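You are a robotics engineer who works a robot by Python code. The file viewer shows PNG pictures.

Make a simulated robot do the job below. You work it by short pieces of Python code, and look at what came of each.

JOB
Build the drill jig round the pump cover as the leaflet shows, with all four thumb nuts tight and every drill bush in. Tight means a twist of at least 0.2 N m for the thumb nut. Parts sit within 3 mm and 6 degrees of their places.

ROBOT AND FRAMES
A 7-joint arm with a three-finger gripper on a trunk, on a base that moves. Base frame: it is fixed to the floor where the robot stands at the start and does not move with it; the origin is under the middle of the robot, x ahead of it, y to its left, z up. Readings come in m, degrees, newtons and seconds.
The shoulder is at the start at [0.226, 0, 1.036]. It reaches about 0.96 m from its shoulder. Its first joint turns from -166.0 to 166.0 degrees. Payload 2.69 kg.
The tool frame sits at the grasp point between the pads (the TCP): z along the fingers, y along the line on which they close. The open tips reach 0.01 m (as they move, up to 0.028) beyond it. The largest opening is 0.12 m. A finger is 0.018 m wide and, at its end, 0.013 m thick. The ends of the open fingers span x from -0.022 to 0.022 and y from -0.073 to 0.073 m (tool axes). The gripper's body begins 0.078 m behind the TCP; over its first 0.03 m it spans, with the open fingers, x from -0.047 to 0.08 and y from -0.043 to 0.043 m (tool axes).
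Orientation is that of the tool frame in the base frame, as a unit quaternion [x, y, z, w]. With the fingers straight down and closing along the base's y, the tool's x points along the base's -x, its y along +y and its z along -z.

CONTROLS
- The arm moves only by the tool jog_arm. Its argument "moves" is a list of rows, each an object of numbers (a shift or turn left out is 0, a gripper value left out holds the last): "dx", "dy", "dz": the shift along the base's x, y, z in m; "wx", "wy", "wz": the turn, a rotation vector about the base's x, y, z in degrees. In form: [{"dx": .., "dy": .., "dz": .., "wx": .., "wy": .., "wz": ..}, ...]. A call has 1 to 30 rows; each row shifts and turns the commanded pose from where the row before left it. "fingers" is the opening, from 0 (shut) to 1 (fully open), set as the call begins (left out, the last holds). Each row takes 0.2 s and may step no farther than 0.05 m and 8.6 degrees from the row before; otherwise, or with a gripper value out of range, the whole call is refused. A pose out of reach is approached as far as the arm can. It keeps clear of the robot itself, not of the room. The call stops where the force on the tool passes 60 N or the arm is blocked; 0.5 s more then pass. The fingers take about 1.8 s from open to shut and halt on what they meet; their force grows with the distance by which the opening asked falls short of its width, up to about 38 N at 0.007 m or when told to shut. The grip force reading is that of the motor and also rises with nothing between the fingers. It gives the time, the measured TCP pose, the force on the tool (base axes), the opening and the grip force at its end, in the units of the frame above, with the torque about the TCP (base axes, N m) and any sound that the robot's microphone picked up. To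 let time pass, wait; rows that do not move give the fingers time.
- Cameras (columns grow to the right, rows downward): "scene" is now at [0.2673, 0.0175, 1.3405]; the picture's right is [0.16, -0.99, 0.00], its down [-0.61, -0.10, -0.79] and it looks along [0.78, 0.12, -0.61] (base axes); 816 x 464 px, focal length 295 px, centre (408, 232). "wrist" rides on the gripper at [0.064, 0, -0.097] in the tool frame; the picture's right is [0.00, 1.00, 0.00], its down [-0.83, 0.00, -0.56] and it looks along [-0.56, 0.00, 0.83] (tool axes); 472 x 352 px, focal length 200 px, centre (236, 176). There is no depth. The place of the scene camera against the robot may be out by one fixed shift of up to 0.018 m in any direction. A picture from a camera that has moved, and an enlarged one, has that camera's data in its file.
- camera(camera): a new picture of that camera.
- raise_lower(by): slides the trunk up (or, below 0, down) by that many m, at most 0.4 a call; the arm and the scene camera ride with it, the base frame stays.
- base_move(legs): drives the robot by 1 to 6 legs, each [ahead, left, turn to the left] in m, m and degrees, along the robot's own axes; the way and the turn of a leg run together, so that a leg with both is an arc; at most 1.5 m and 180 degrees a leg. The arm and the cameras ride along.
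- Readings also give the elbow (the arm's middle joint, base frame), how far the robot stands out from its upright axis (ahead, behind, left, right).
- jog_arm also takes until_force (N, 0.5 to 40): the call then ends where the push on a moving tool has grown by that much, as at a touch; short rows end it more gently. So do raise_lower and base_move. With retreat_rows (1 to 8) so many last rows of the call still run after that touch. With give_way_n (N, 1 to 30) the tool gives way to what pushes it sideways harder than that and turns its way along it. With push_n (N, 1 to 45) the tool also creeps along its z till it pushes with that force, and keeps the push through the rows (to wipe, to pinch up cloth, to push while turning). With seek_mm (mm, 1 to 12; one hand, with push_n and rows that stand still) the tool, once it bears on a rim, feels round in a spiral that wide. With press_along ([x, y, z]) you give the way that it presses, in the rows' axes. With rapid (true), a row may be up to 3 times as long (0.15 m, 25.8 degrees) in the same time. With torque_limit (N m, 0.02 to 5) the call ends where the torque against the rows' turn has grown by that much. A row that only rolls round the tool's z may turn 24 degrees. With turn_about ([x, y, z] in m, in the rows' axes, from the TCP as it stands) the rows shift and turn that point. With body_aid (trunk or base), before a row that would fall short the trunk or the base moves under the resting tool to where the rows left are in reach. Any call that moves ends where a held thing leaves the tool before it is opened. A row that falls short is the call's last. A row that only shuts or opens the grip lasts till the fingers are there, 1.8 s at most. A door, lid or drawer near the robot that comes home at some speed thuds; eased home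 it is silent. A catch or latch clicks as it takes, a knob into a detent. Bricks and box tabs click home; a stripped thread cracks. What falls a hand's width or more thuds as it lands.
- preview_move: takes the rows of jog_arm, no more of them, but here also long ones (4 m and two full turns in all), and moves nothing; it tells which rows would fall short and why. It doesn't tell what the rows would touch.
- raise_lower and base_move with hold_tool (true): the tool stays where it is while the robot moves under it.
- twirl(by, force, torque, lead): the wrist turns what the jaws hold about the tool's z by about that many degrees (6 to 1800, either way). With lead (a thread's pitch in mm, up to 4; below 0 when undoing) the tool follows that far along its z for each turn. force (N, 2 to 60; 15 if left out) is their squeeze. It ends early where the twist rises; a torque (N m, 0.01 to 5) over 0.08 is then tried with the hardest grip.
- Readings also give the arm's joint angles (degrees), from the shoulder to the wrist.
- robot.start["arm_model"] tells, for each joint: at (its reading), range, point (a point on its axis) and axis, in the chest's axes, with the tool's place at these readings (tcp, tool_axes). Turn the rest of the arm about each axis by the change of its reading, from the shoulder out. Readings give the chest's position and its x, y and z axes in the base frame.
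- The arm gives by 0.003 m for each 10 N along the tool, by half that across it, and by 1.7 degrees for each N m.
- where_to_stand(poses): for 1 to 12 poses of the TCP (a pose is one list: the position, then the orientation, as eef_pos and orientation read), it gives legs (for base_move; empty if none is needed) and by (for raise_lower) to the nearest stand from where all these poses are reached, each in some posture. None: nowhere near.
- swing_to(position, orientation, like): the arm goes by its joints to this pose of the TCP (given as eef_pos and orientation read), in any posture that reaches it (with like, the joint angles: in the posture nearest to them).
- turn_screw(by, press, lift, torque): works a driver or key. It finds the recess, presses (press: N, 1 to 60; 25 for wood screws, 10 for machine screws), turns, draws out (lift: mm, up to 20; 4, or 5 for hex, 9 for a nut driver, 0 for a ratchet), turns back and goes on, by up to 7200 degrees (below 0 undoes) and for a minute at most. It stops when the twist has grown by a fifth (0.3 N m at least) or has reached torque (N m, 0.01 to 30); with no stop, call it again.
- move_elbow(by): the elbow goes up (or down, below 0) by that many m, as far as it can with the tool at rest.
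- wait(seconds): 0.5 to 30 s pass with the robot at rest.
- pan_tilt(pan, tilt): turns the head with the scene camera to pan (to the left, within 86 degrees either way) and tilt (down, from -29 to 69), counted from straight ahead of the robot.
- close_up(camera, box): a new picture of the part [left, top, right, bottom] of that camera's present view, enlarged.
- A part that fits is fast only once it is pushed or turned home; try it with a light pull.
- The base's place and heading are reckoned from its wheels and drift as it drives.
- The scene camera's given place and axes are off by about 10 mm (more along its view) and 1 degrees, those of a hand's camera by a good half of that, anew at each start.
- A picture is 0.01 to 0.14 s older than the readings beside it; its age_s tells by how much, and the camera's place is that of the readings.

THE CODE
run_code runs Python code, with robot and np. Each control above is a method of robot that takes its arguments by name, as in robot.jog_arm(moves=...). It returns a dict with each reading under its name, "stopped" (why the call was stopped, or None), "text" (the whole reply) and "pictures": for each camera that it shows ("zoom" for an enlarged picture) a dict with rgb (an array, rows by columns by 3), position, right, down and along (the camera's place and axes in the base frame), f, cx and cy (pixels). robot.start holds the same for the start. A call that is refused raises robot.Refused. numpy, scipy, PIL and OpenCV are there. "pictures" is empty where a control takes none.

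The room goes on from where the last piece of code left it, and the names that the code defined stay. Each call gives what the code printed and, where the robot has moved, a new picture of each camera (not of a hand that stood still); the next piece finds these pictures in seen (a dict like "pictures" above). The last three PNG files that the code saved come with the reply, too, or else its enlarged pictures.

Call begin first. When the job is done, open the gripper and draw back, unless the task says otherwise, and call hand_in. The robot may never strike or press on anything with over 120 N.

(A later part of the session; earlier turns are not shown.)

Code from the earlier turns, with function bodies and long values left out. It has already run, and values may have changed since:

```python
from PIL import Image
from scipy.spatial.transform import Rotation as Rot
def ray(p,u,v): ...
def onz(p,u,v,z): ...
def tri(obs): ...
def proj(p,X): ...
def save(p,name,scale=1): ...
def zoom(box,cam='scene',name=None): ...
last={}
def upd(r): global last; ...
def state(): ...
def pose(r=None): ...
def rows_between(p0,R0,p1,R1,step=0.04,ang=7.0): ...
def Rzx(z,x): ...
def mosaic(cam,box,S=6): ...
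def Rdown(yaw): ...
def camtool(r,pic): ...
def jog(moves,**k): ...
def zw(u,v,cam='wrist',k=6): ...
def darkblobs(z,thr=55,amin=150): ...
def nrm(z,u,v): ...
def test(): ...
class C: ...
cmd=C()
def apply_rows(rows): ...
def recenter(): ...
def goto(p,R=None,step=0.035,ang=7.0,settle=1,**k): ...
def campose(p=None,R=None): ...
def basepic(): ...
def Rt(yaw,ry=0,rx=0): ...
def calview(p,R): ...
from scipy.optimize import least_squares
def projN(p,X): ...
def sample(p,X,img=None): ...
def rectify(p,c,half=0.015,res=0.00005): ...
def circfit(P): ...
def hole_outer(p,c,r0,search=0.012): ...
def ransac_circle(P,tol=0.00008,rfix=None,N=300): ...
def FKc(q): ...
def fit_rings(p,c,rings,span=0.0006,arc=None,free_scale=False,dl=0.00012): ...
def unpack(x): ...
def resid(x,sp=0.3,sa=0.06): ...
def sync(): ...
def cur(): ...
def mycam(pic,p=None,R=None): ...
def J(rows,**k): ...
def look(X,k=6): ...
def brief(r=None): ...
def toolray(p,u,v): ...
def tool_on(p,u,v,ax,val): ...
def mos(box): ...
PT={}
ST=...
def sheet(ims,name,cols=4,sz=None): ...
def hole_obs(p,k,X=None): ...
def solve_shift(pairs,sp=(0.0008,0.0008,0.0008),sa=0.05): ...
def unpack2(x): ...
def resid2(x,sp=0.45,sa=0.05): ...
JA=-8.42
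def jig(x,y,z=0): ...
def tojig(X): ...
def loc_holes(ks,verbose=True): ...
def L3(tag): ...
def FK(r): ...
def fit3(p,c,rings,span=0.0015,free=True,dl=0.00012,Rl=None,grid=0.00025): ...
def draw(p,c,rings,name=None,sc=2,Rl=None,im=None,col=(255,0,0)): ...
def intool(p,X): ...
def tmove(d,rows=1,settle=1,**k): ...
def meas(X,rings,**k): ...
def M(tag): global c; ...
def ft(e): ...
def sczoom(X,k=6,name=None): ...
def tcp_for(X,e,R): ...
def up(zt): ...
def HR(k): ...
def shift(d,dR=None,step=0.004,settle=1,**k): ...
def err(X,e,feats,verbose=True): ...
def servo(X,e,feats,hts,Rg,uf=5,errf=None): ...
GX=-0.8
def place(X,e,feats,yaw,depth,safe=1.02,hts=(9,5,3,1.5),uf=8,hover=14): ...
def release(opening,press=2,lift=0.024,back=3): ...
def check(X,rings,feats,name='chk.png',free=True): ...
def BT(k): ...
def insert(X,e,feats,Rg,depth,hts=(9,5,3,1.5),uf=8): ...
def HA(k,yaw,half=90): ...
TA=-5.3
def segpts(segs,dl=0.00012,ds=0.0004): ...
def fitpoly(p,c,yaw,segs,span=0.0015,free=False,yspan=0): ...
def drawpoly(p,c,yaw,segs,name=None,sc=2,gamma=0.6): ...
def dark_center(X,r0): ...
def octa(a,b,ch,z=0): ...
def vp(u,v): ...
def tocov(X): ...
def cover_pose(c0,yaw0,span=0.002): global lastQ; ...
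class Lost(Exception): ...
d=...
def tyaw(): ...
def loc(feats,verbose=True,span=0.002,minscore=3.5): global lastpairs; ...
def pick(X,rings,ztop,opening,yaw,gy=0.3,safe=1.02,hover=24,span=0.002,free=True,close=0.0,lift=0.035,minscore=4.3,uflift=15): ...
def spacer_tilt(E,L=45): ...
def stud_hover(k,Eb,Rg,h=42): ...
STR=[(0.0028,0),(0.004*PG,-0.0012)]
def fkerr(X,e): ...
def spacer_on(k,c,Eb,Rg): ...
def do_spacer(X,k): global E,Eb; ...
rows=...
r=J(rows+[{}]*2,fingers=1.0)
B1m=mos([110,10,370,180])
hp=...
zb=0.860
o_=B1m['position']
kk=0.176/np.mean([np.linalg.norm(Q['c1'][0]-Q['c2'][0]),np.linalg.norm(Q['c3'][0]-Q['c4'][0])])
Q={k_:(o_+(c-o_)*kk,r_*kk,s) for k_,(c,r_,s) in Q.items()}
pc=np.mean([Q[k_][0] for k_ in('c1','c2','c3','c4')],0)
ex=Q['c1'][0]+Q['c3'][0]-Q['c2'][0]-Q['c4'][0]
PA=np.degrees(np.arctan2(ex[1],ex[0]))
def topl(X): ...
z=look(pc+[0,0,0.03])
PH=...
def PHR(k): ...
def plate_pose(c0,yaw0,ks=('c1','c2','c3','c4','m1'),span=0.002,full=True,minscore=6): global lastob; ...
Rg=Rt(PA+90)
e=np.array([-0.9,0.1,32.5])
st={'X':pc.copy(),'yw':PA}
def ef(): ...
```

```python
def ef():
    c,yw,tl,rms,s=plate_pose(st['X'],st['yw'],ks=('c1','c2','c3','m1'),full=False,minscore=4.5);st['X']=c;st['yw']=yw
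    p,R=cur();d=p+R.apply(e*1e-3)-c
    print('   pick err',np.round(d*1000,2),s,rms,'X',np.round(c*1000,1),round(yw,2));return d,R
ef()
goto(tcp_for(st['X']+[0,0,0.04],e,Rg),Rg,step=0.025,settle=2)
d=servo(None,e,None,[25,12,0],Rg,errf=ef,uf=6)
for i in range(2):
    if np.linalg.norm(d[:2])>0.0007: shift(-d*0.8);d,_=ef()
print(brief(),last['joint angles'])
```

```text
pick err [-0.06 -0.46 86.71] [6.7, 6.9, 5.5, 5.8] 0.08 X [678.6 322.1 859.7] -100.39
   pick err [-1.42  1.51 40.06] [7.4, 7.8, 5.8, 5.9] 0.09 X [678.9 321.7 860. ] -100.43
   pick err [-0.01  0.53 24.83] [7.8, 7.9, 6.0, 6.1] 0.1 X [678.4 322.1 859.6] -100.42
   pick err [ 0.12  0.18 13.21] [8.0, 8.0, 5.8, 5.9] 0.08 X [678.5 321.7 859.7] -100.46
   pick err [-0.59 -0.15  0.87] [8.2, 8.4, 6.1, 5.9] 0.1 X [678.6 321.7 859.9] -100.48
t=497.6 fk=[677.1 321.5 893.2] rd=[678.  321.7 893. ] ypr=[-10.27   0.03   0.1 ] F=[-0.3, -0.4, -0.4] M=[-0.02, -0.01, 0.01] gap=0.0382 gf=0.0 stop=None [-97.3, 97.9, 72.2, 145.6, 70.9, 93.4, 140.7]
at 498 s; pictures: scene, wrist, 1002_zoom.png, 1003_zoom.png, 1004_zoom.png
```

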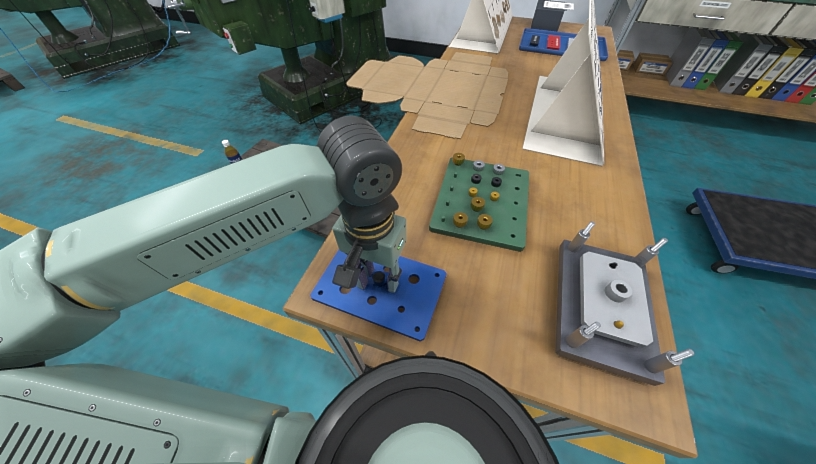

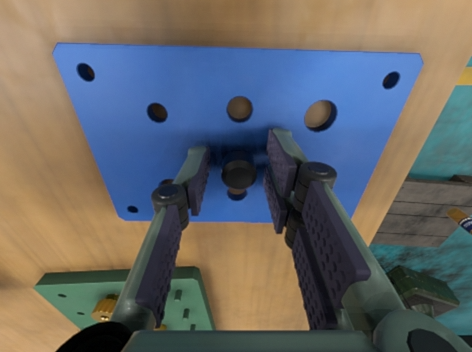

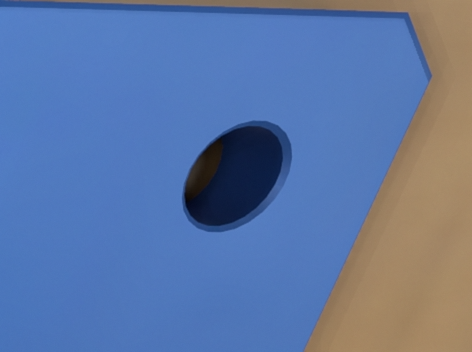

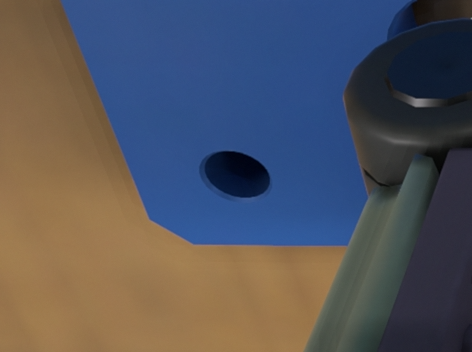

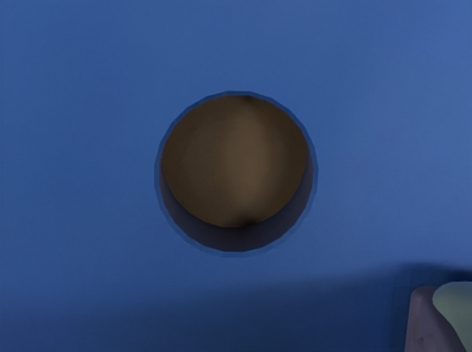

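```python
J([{}],fingers=0.0);state();print('closed',brief())
J([{'dz':0.003}]*4+[{}]*2);print(brief())
def plate_in_hand(E):
    c,yw,tl,rms,s=plate_pose(ft(E),tyaw()-90+DY[0],ks=('c1','c2','c3','c4','m1','s1'),minscore=4.5)
    e2=intool(lastob[0][0],c);print('in hand',np.round(e2,2),'dyaw',round(yw-tyaw()+90,2),'tilt',tl,rms,s,'| jig',np.round(tojig(c),2),round(yw-JA,2));DY[0]=yw-tyaw()+90
    return e2,c,yw,tl
DY=[-0.2]
E,*_=plate_in_hand([-0.5,0.1,33.4])
J([{'dz':0.0235}]*6+[{}]*2);print(brief())
E,*_=plate_in_hand(E)
```

```text
closed t=499.1 fk=[677.3 321.8 893.5] rd=[677.9 322.  893. ] ypr=[-10.19  -0.19  -0.32] F=[-0.02, 1.24, 0.0] M=[0.05, 0.0, 0.04] gap=0.0211 gf=37.9 stop=None
t=500.4 fk=[678.3 322.2 905. ] rd=[679.4 322.7 904.8] ypr=[-10.17  -0.14  -0.35] F=[-0.28, 0.05, -7.0] M=[-0.05, 0.01, 0.03] gap=0.0211 gf=37.6 stop=None
in hand [-1.45  0.13 33.43] dyaw 0.0 tilt [-0.14  0.05] 0.08 [7.3, 8.1, 6.2, 6.5, 6.1, 6.7] | jig [-80.39 361.56  -8.74] -91.74
t=502.2 fk=[ 677.7  323.  1045.9] rd=[ 679.2  322.6 1045.9] ypr=[-10.24  -0.06  -0.36] F=[-0.28, 0.0, -5.96] M=[0.02, 0.01, 0.04] gap=0.0211 gf=38.1 stop=None
in hand [-1.44  0.14 33.43] dyaw 0.02 tilt [-0.16 -0.01] 0.11 [7.5, 8.0, 5.8, 6.9, 5.5, 6.0] | jig [-81.14 362.28 132.21] -91.8
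at 502 s; pictures: scene, wrist, 1019_zoom.png, 1020_zoom.png, 1021_zoom.png
```

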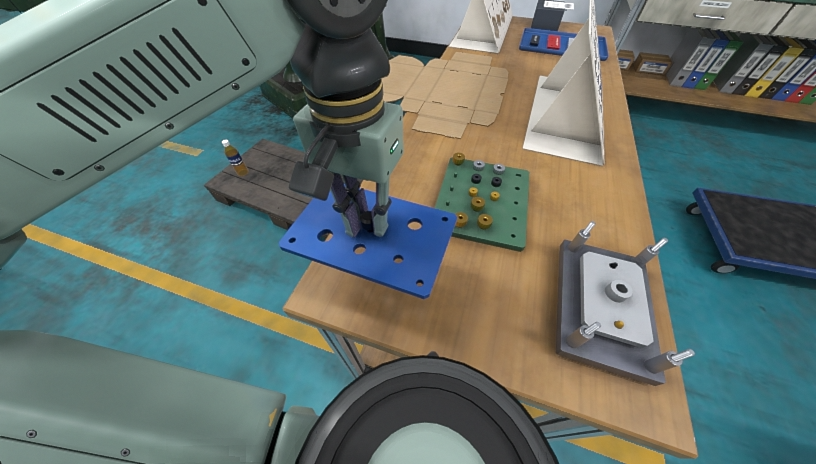

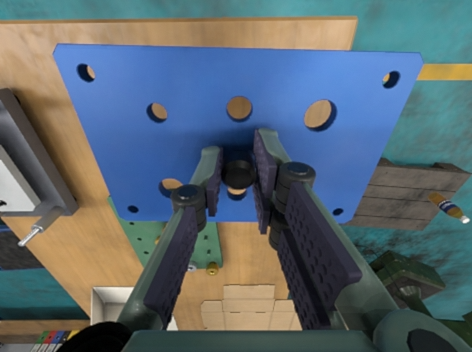

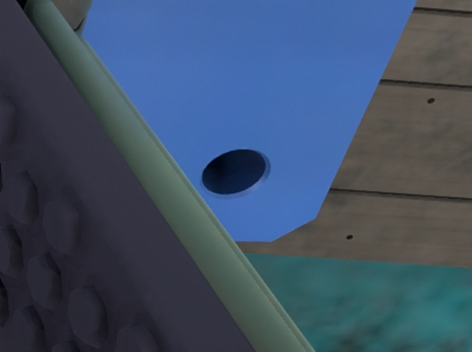

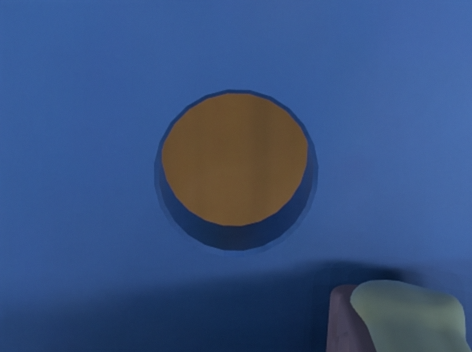

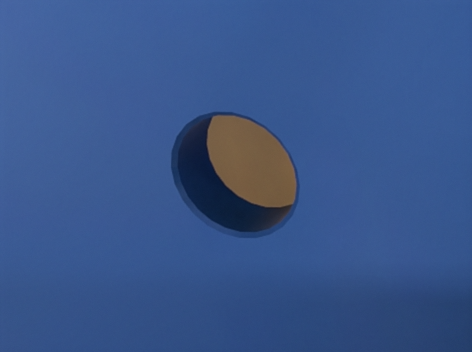

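```python
def plate_rel():
    global E
    E,c,yw,tl=plate_in_hand(E)
    Rp=Rot.from_euler('ZYX',[yw,*tl],degrees=True);return cur()[1].inv()*Rp
Rrel=plate_rel()
Rg=Rot.from_euler('z',JA,degrees=True)*Rrel.inv()
goto([0.745,0.15,1.046],Rt(35),settle=0,step=0.025,ang=5)
goto(np.r_[tcp_for(jig(0,0,0),E,Rg)[:2],1.046],Rg,settle=2,step=0.025,ang=5);print(brief())
robot.pan_tilt(pan=-35,tilt=48)
Rrel=plate_rel();Rg=Rot.from_euler('z',JA,degrees=True)*Rrel.inv()
goto(tcp_for(jig(-0.2,0,74+8+25),E,Rg),Rg,settle=2,step=0.01,until_force=5);print(brief())
Rrel=plate_rel()
_=sczoom(jig(0,0,70),k=4,name='c.png')
```

```text
in hand [-1.44  0.14 33.43] dyaw 0.02 tilt [-0.16 -0.01] 0.11 [7.7, 8.2, 6.0, 6.7, 5.4, 6.2] | jig [-81.14 362.27 132.21] -91.79
t=507.2 fk=[ 706.1  -47.6 1047. ] rd=[ 706.7  -46.2 1047.1] ypr=[81.71  0.2  -0.26] F=[-0.06, -1.22, -7.25] M=[-0.03, -0.03, -0.01] gap=0.0211 gf=37.9 stop=None
in hand [-1.08  0.25 33.51] dyaw 0.91 tilt [-0.02 -0.17] 0.13 [6.6, 7.2, 6.5, 7.2, 5.9, 5.4] | jig [ -0.35   0.88 133.2 ] 1.04
t=510.3 fk=[ 705.9  -48.9 1019.4] rd=[ 707.8  -48.8 1018.6] ypr=[80.56  0.17 -0.31] F=[0.04, -0.16, -7.46] M=[0.01, -0.02, 0.03] gap=0.0211 gf=38.4 stop=None
in hand [-1.07  0.24 33.51] dyaw 0.91 tilt [-0.06 -0.14] 0.11 [6.4, 7.2, 6.6, 7.1, 6.0, 5.3] | jig [ -0.31  -0.34 105.62] -0.1
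at 510 s; pictures: scene, wrist, c.png
```

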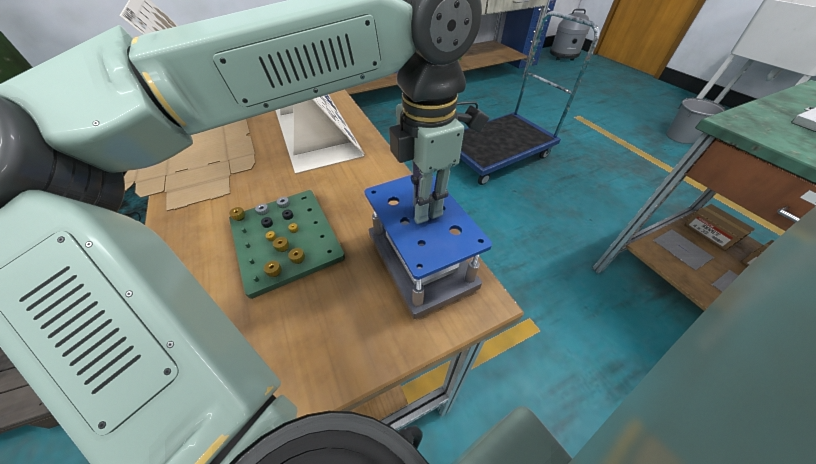

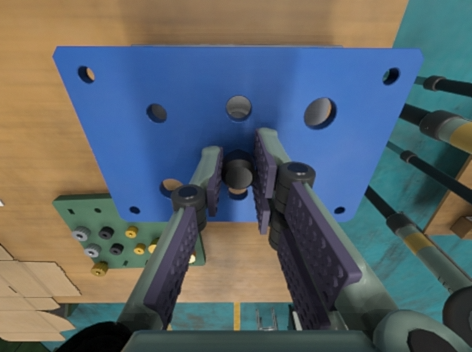

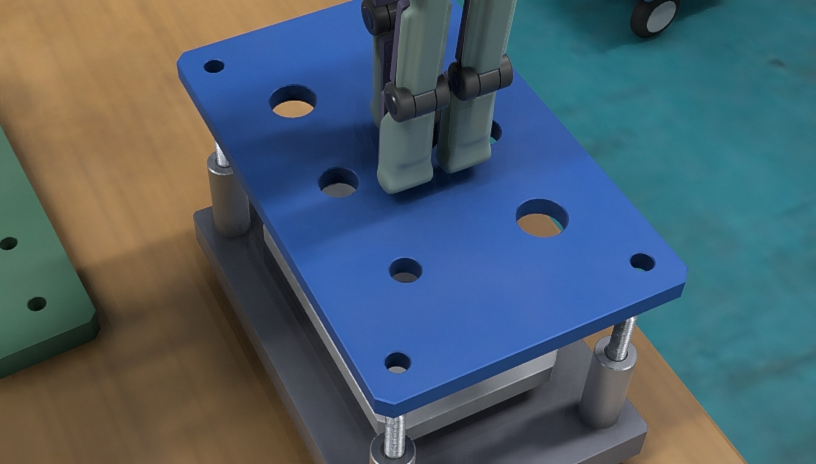

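```python
Rg=Rot.from_euler('z',JA,degrees=True)*Rrel.inv()
X=jig(-0.3,0,82)
d=servo(None,E,None,[16,10,6,3],Rg,errf=lambda:fkerr(X,E))
Rrel=plate_rel();print(brief())
ims=[]
for k_,kk_ in(('A','c2'),('C','c1')):
    z=look(ST[k_]+[0,0,0.006]);ims.append(draw(z,ST[k_],STR))
sheet(ims,'a.png',2)
_=sczoom(jig(-40,0,70),k=6,name='c.png')
```

```text
fk part-target [-0.06 -0.34 23.62] ypr [80.56  0.17 -0.31]
   fk part-target [-0.2  -0.14 15.92] ypr [80.61 -0.26 -0.47]
   fk part-target [-0.56 -0.08 10.47] ypr [80.47  0.19 -0.35]
   fk part-target [ 0.49 -0.22  5.73] ypr [80.67  0.19 -0.21]
   fk part-target [-0.18  0.77  2.57] ypr [80.54  0.11 -0.28]
in hand [-1.07  0.24 33.52] dyaw 0.92 tilt [-0.03 -0.07] 0.08 [6.3, 7.3, 6.8, 7.2, 5.4, 5.2] | jig [-0.59  0.73 84.56] -0.12
t=514.1 fk=[705.8 -47.8 998.3] rd=[707.5 -47.8 998.4] ypr=[80.54  0.11 -0.28] F=[-0.4, -0.6, -6.6] M=[-0.03, -0.01, -0.01] gap=0.0211 gf=37.7 stop=None
at 514 s; pictures: scene, wrist, a.png, c.png
```

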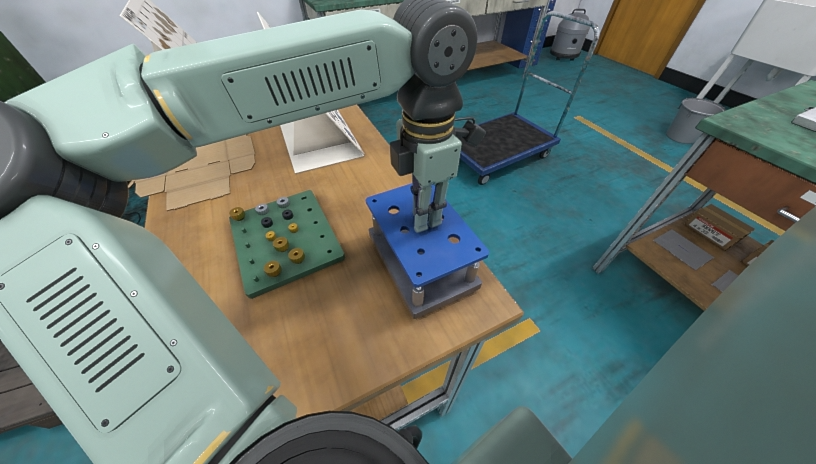

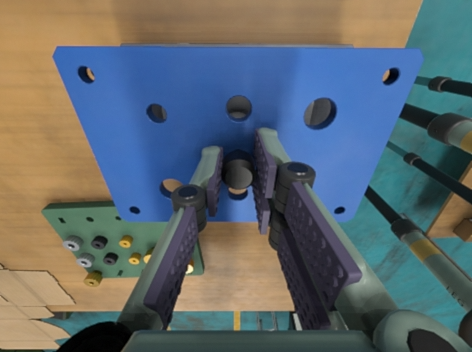

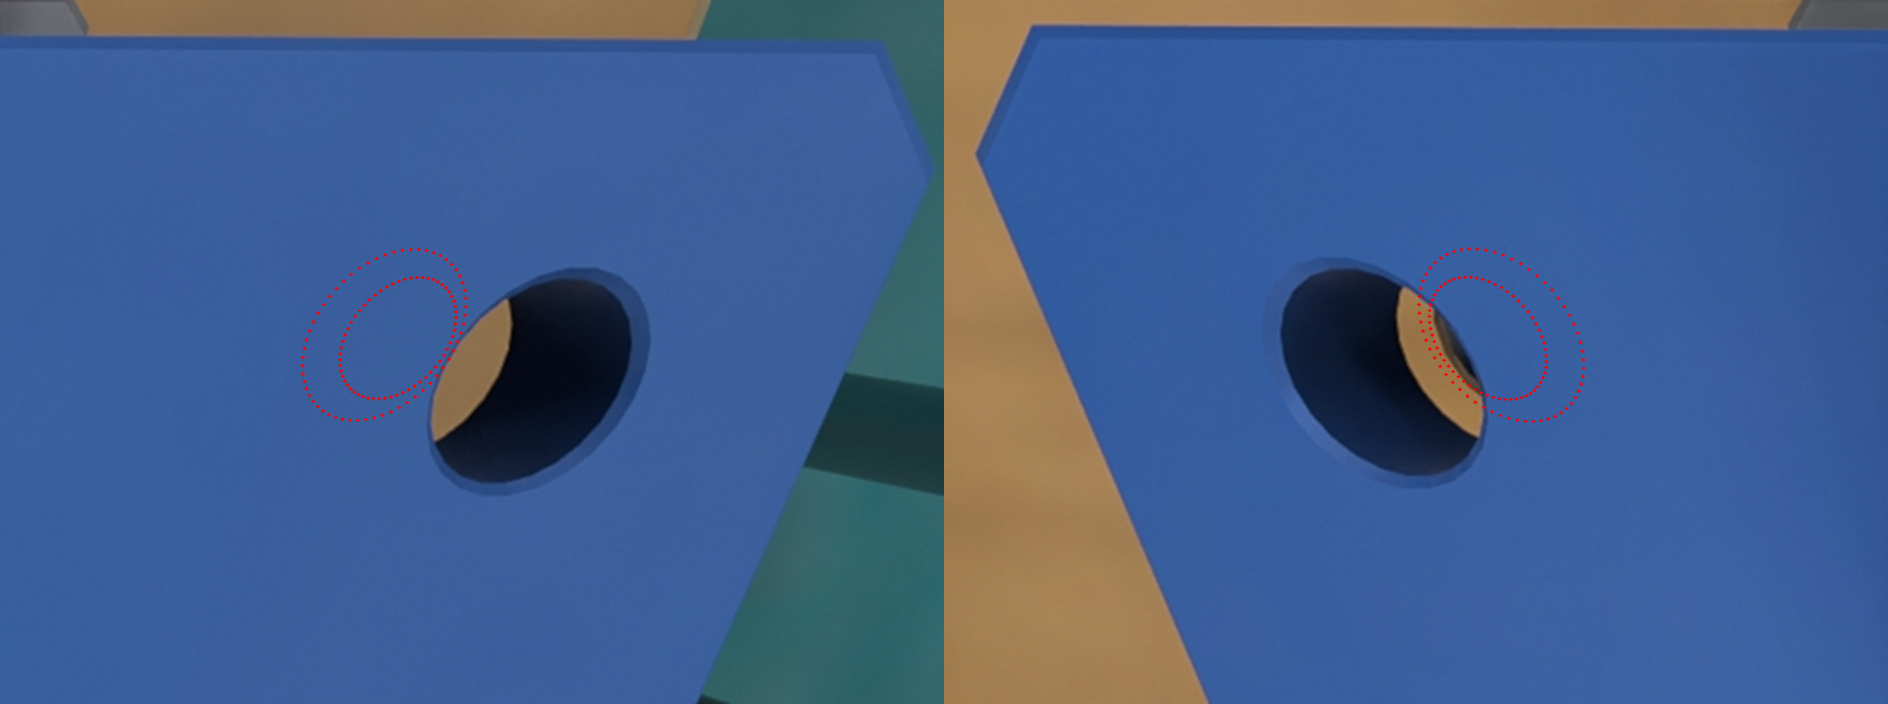

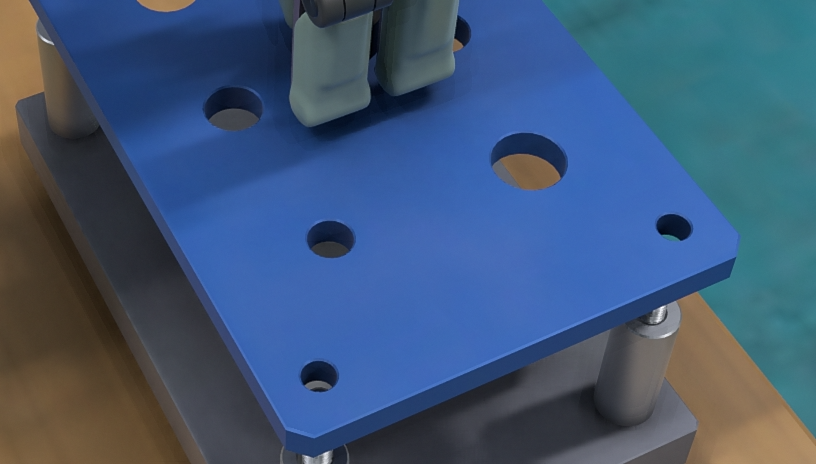

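```python
shift([-0.0002,-0.0003,-0.0012]);d,_=fkerr(X,E)
r=J([{'dz':-0.001}]*12,until_force=8);print(brief());d,_=fkerr(X,E)
if not r['stopped']:
    Rrel=plate_rel()
    r=J([{'dz':-0.0012}]*18,until_force=12);print(brief());state();print(brief());Rrel=plate_rel()
_=sczoom(jig(0,0,60),k=4,name='c.png')
```

```text
fk part-target [ 0.1  -0.    1.69] ypr [80.59  0.29 -0.23]
t=517.3 fk=[706.3 -48.1 985.6] rd=[707.2 -48.  986.1] ypr=[80.59  0.15 -0.22] F=[0.6, 0.0, -7.7] M=[0.03, -0.01, 0.0] gap=0.0211 gf=37.6 stop=None
   fk part-target [  0.28   0.41 -10.14] ypr [80.59  0.15 -0.22]
in hand [-1.06  0.26 33.53] dyaw 0.96 tilt [ 0.02 -0.1 ] 0.15 [7.1, 7.4, 5.9, 6.5, 5.7, 5.5] | jig [-0.1   0.43 71.85] -0.03
t=521.5 fk=[706.5 -48.4 969.4] rd=[706.4 -50.1 969.3] ypr=[80.58  0.1  -0.29] F=[0.5, 0.3, -5.5] M=[-0.05, 0.02, -0.01] gap=0.0211 gf=37.6 stop=stopped in row 18: the force on the tool changed by as much as was asked; the commanded pose now lies on the row's line, as far along as the tool got
t=522.0 fk=[706.2 -48.3 969.8] rd=[707.2 -48.5 968.8] ypr=[80.65  0.23 -0.34] F=[0.26, -0.08, -6.06] M=[0.04, 0.09, 0.0] gap=0.0211 gf=37.8 stop=None
in hand [-1.08  0.25 33.64] dyaw 1.03 tilt [-0.08  0.03] 0.18 [5.9, 5.9, 5.2, 6.0, 6.0, 5.9] | jig [-0.1   0.21 55.86] 0.1
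at 522 s; pictures: scene, wrist, c.png
```

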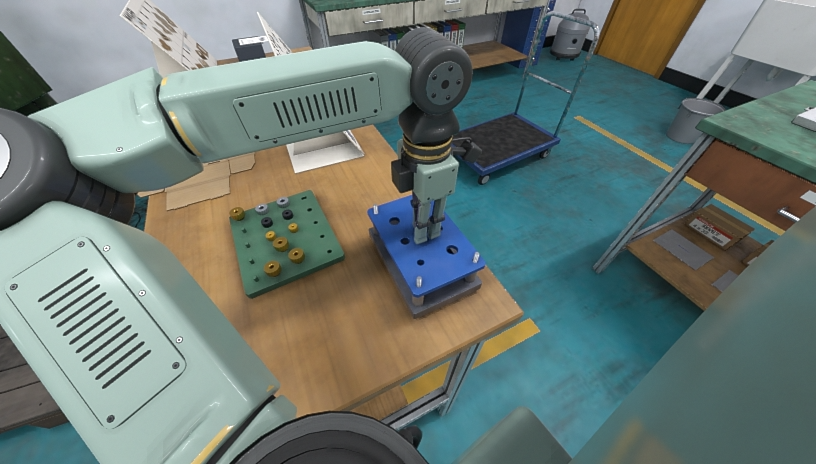

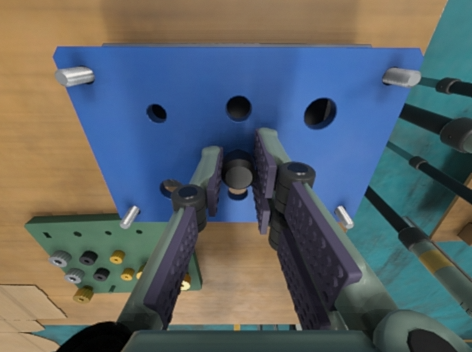

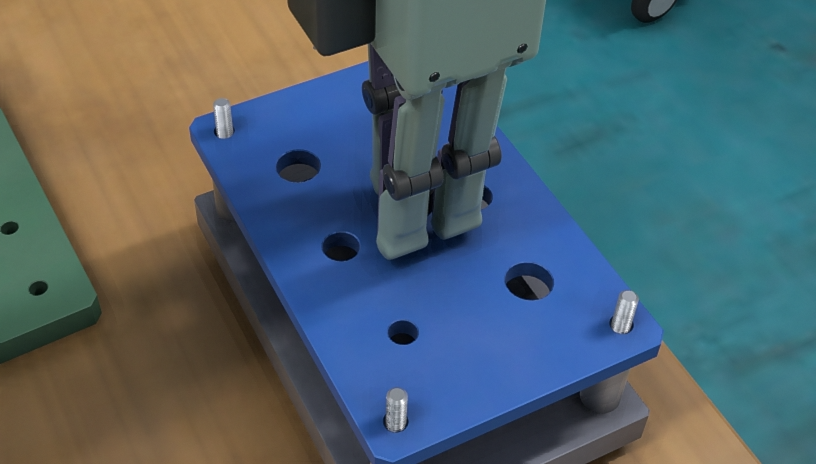

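```python
J([{'dz':-0.001}]*6+[{}]*2);print(brief());Rrel=plate_rel()
release(38,press=0,back=2,lift=0.04)
c,yw,tl,rms,s=plate_pose(jig(0,0,55),JA,ks=('s1','m1','l1'),minscore=4.5);print(tojig(c),yw-JA,tl,rms,s)
up(1.04)
goto(jig(0,-110,165),Rt(JA+90),settle=2,fingers=1.0);print(brief())
c,yw,tl,rms,s=plate_pose(jig(0,0,55),JA,ks=('s1','m1','l1','l2','s2'),minscore=4.5);print(tojig(c),yw-JA,tl,rms,s)
V=mos([140,110,330,240]);Image.fromarray(V['rgb'][::-1,::-1]).save('a.png')
```

```text
t=523.7 fk=[705.8 -48.6 969. ] rd=[707.2 -48.5 968.8] ypr=[80.49  0.2  -0.2 ] F=[0.14, 1.16, 7.64] M=[-0.01, 0.05, -0.04] gap=0.0211 gf=37.6 stop=None
in hand [-1.07  0.27 33.64] dyaw 1.04 tilt [0.09 0.07] 0.21 [5.8, 5.8, 5.2, 5.7, 6.0, 5.9] | jig [-0.59 -0.09 55.08] -0.05
open t=526.0 fk=[706.4 -48.1 970. ] rd=[706.6 -48.2 970.6] ypr=[80.64  0.17 -0.24] F=[0.13, -0.22, -0.97] M=[-0.01, 0.02, -0.01] gap=0.0383 gf=0.1 stop=None
t=528.0 fk=[ 705.2  -48.8 1006.5] rd=[ 705.3  -48.6 1006.8] ypr=[80.58  0.15 -0.26] F=[0.1, -0.3, 0.3] M=[0.02, -0.01, 0.03] gap=0.0383 gf=0.1 stop=None
[-0.3861  0.2386 55.6449] 0.05574752804957761 [-0.04  0.64] 0.01 [5.6, 6.0, 6.8]
t=530.0 fk=[ 689.4 -156.5 1045.1] rd=[ 690.5 -155.3 1045.4] ypr=[81.72 -0.2   0.18] F=[0.34, -0.67, 0.31] M=[-0.01, 0.0, 0.02] gap=0.1198 gf=0.2 stop=None
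[-0.32   -0.2204 55.7803] -0.01910718583316573 [-0.02  0.02] 0.05 [4.7, 6.0, 6.3, 3.9, 5.8]
at 530 s; pictures: scene, wrist, a.png
```

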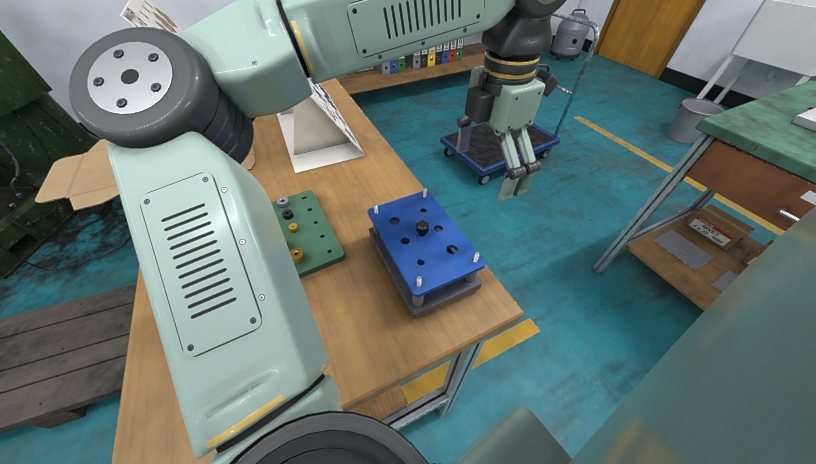

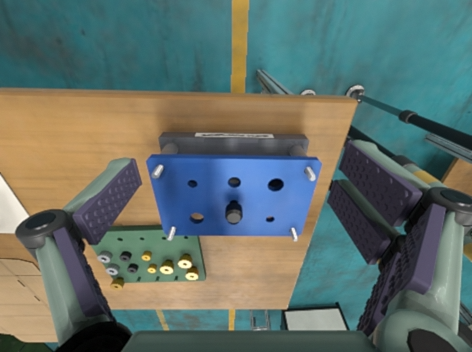

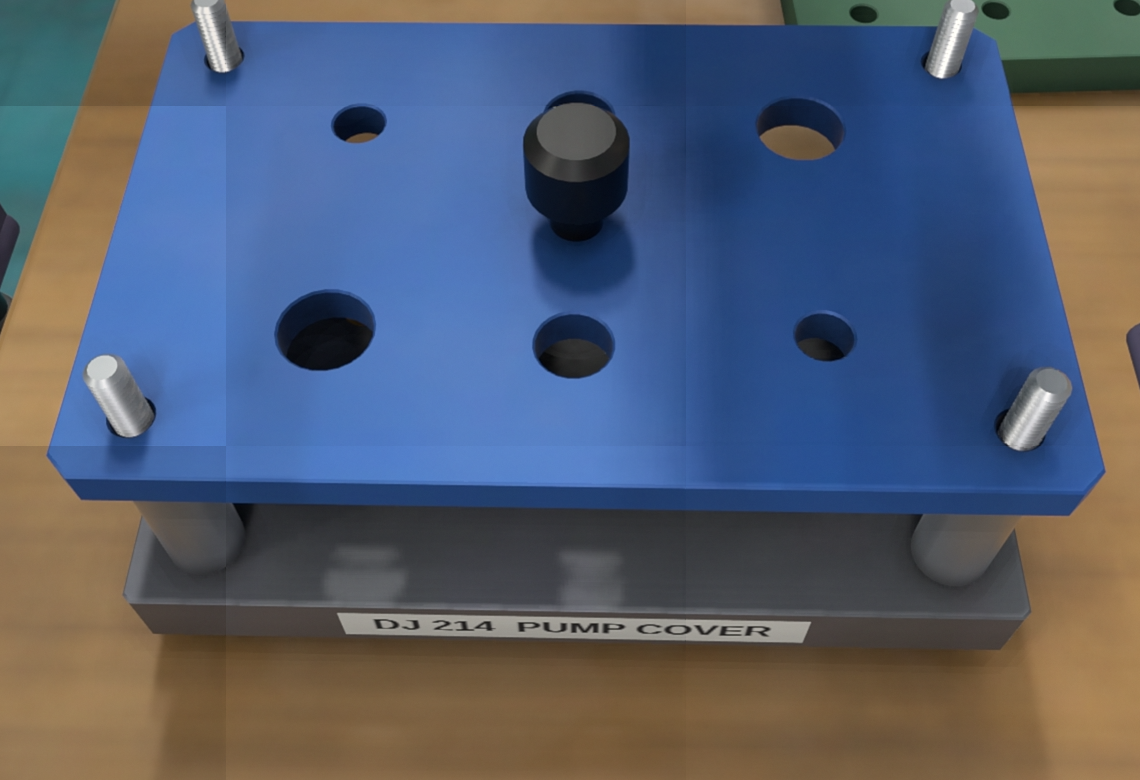

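```python
PZ=56.0
PC=np.array([-0.3,0.0])
def pl(k): return jig(PH[k][0]+PC[0],PH[k][1]+PC[1],PZ)
Rg=Rt(TA);X=PT['n1']+[-0.0005,0,0.001]
goto([0.78,0.03,1.045],Rt(30),settle=0)
goto(np.r_[tcp_for(X,[GX,0,0],Rg)[:2],1.0],Rg,fingers=40/120,settle=0)
goto(tcp_for(X,[GX,0,45],Rg),Rg,step=0.025,settle=2);print(brief())
z=look(X-[0,0,0.004]);save(z,'a.png',2)
Image.fromarray(rectify(z,X,0.018,0.00004)).save('b.png')
robot.pan_tilt(pan=0,tilt=48)
_=sczoom(X,name='c.png')
```

```text
t=534.4 fk=[833.9 149.  932.5] rd=[834.7 148.7 931.5] ypr=[-4.89  0.    0.66] F=[0.44, -0.38, -0.52] M=[-0.01, 0.0, -0.01] gap=0.0401 gf=0.0 stop=None
at 536 s; pictures: scene, wrist, a.png, b.png, c.png
```

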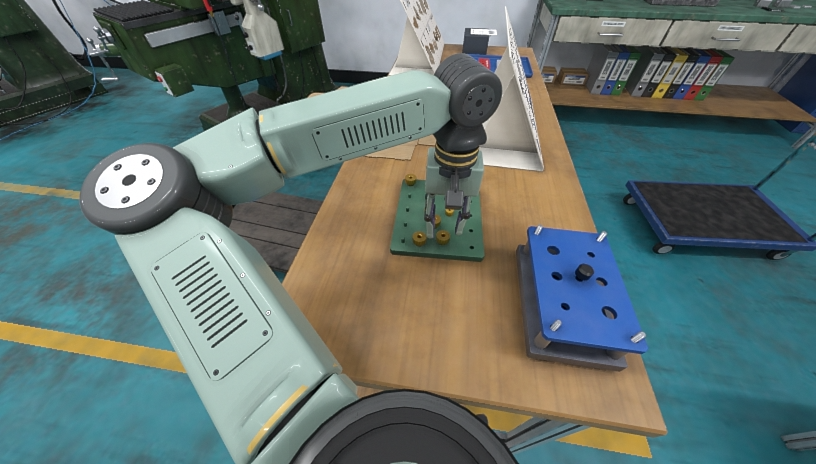

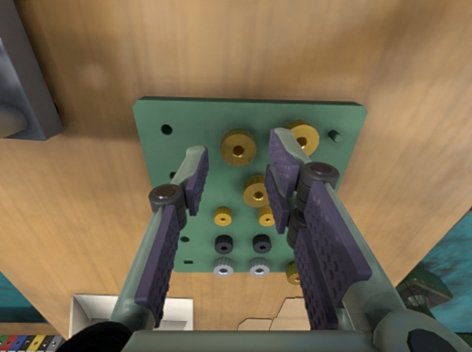

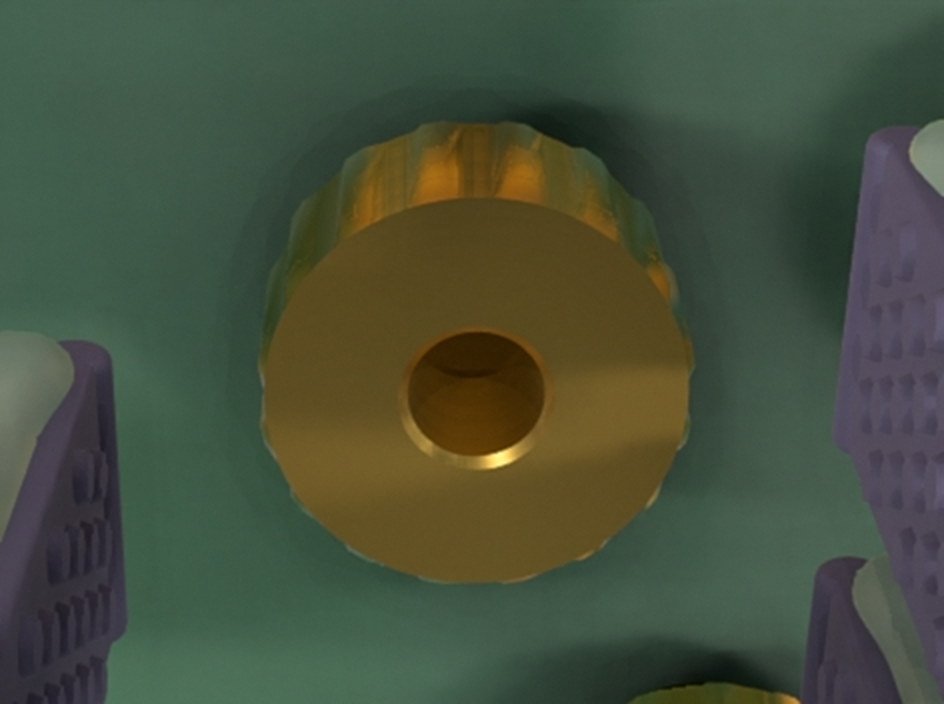

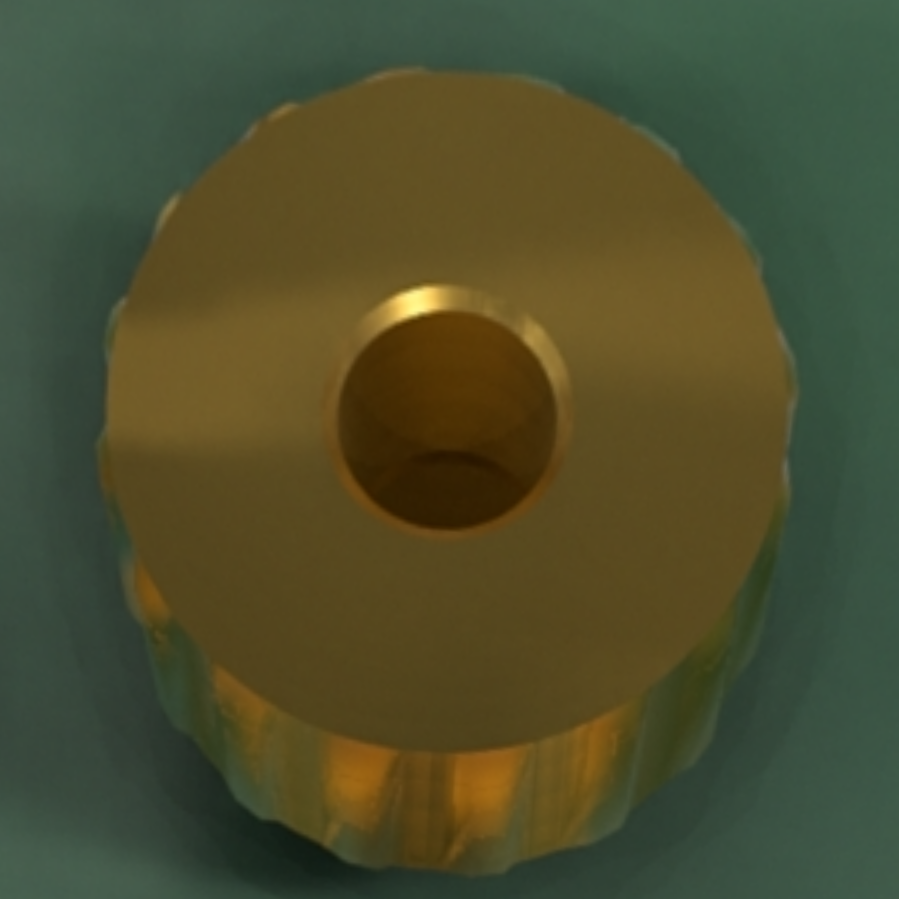

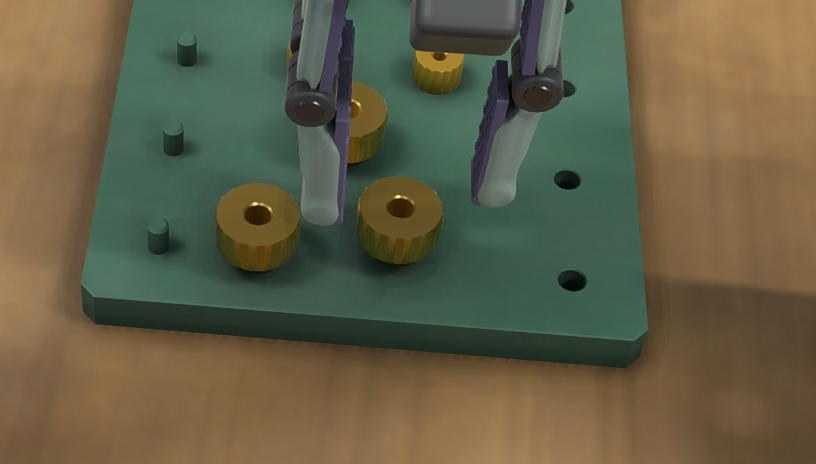

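```python
J([{'dz':0.025}]*2,fingers=1.0)
TV=[]
for p,box in [([0.83,0.14,0.98],[120,80,340,240]),([0.895,0.13,0.98],[120,0,345,200]),([0.97,0.13,0.98],[130,0,360,160])]:
    goto(p,Rt(TA),settle=2);TV.append(mos(box))
Image.fromarray(TV[2]['rgb']).save('a.png');Image.fromarray(TV[1]['rgb']).save('b.png')
```

```text
at 540 s; pictures: scene, wrist, a.png, b.png
```

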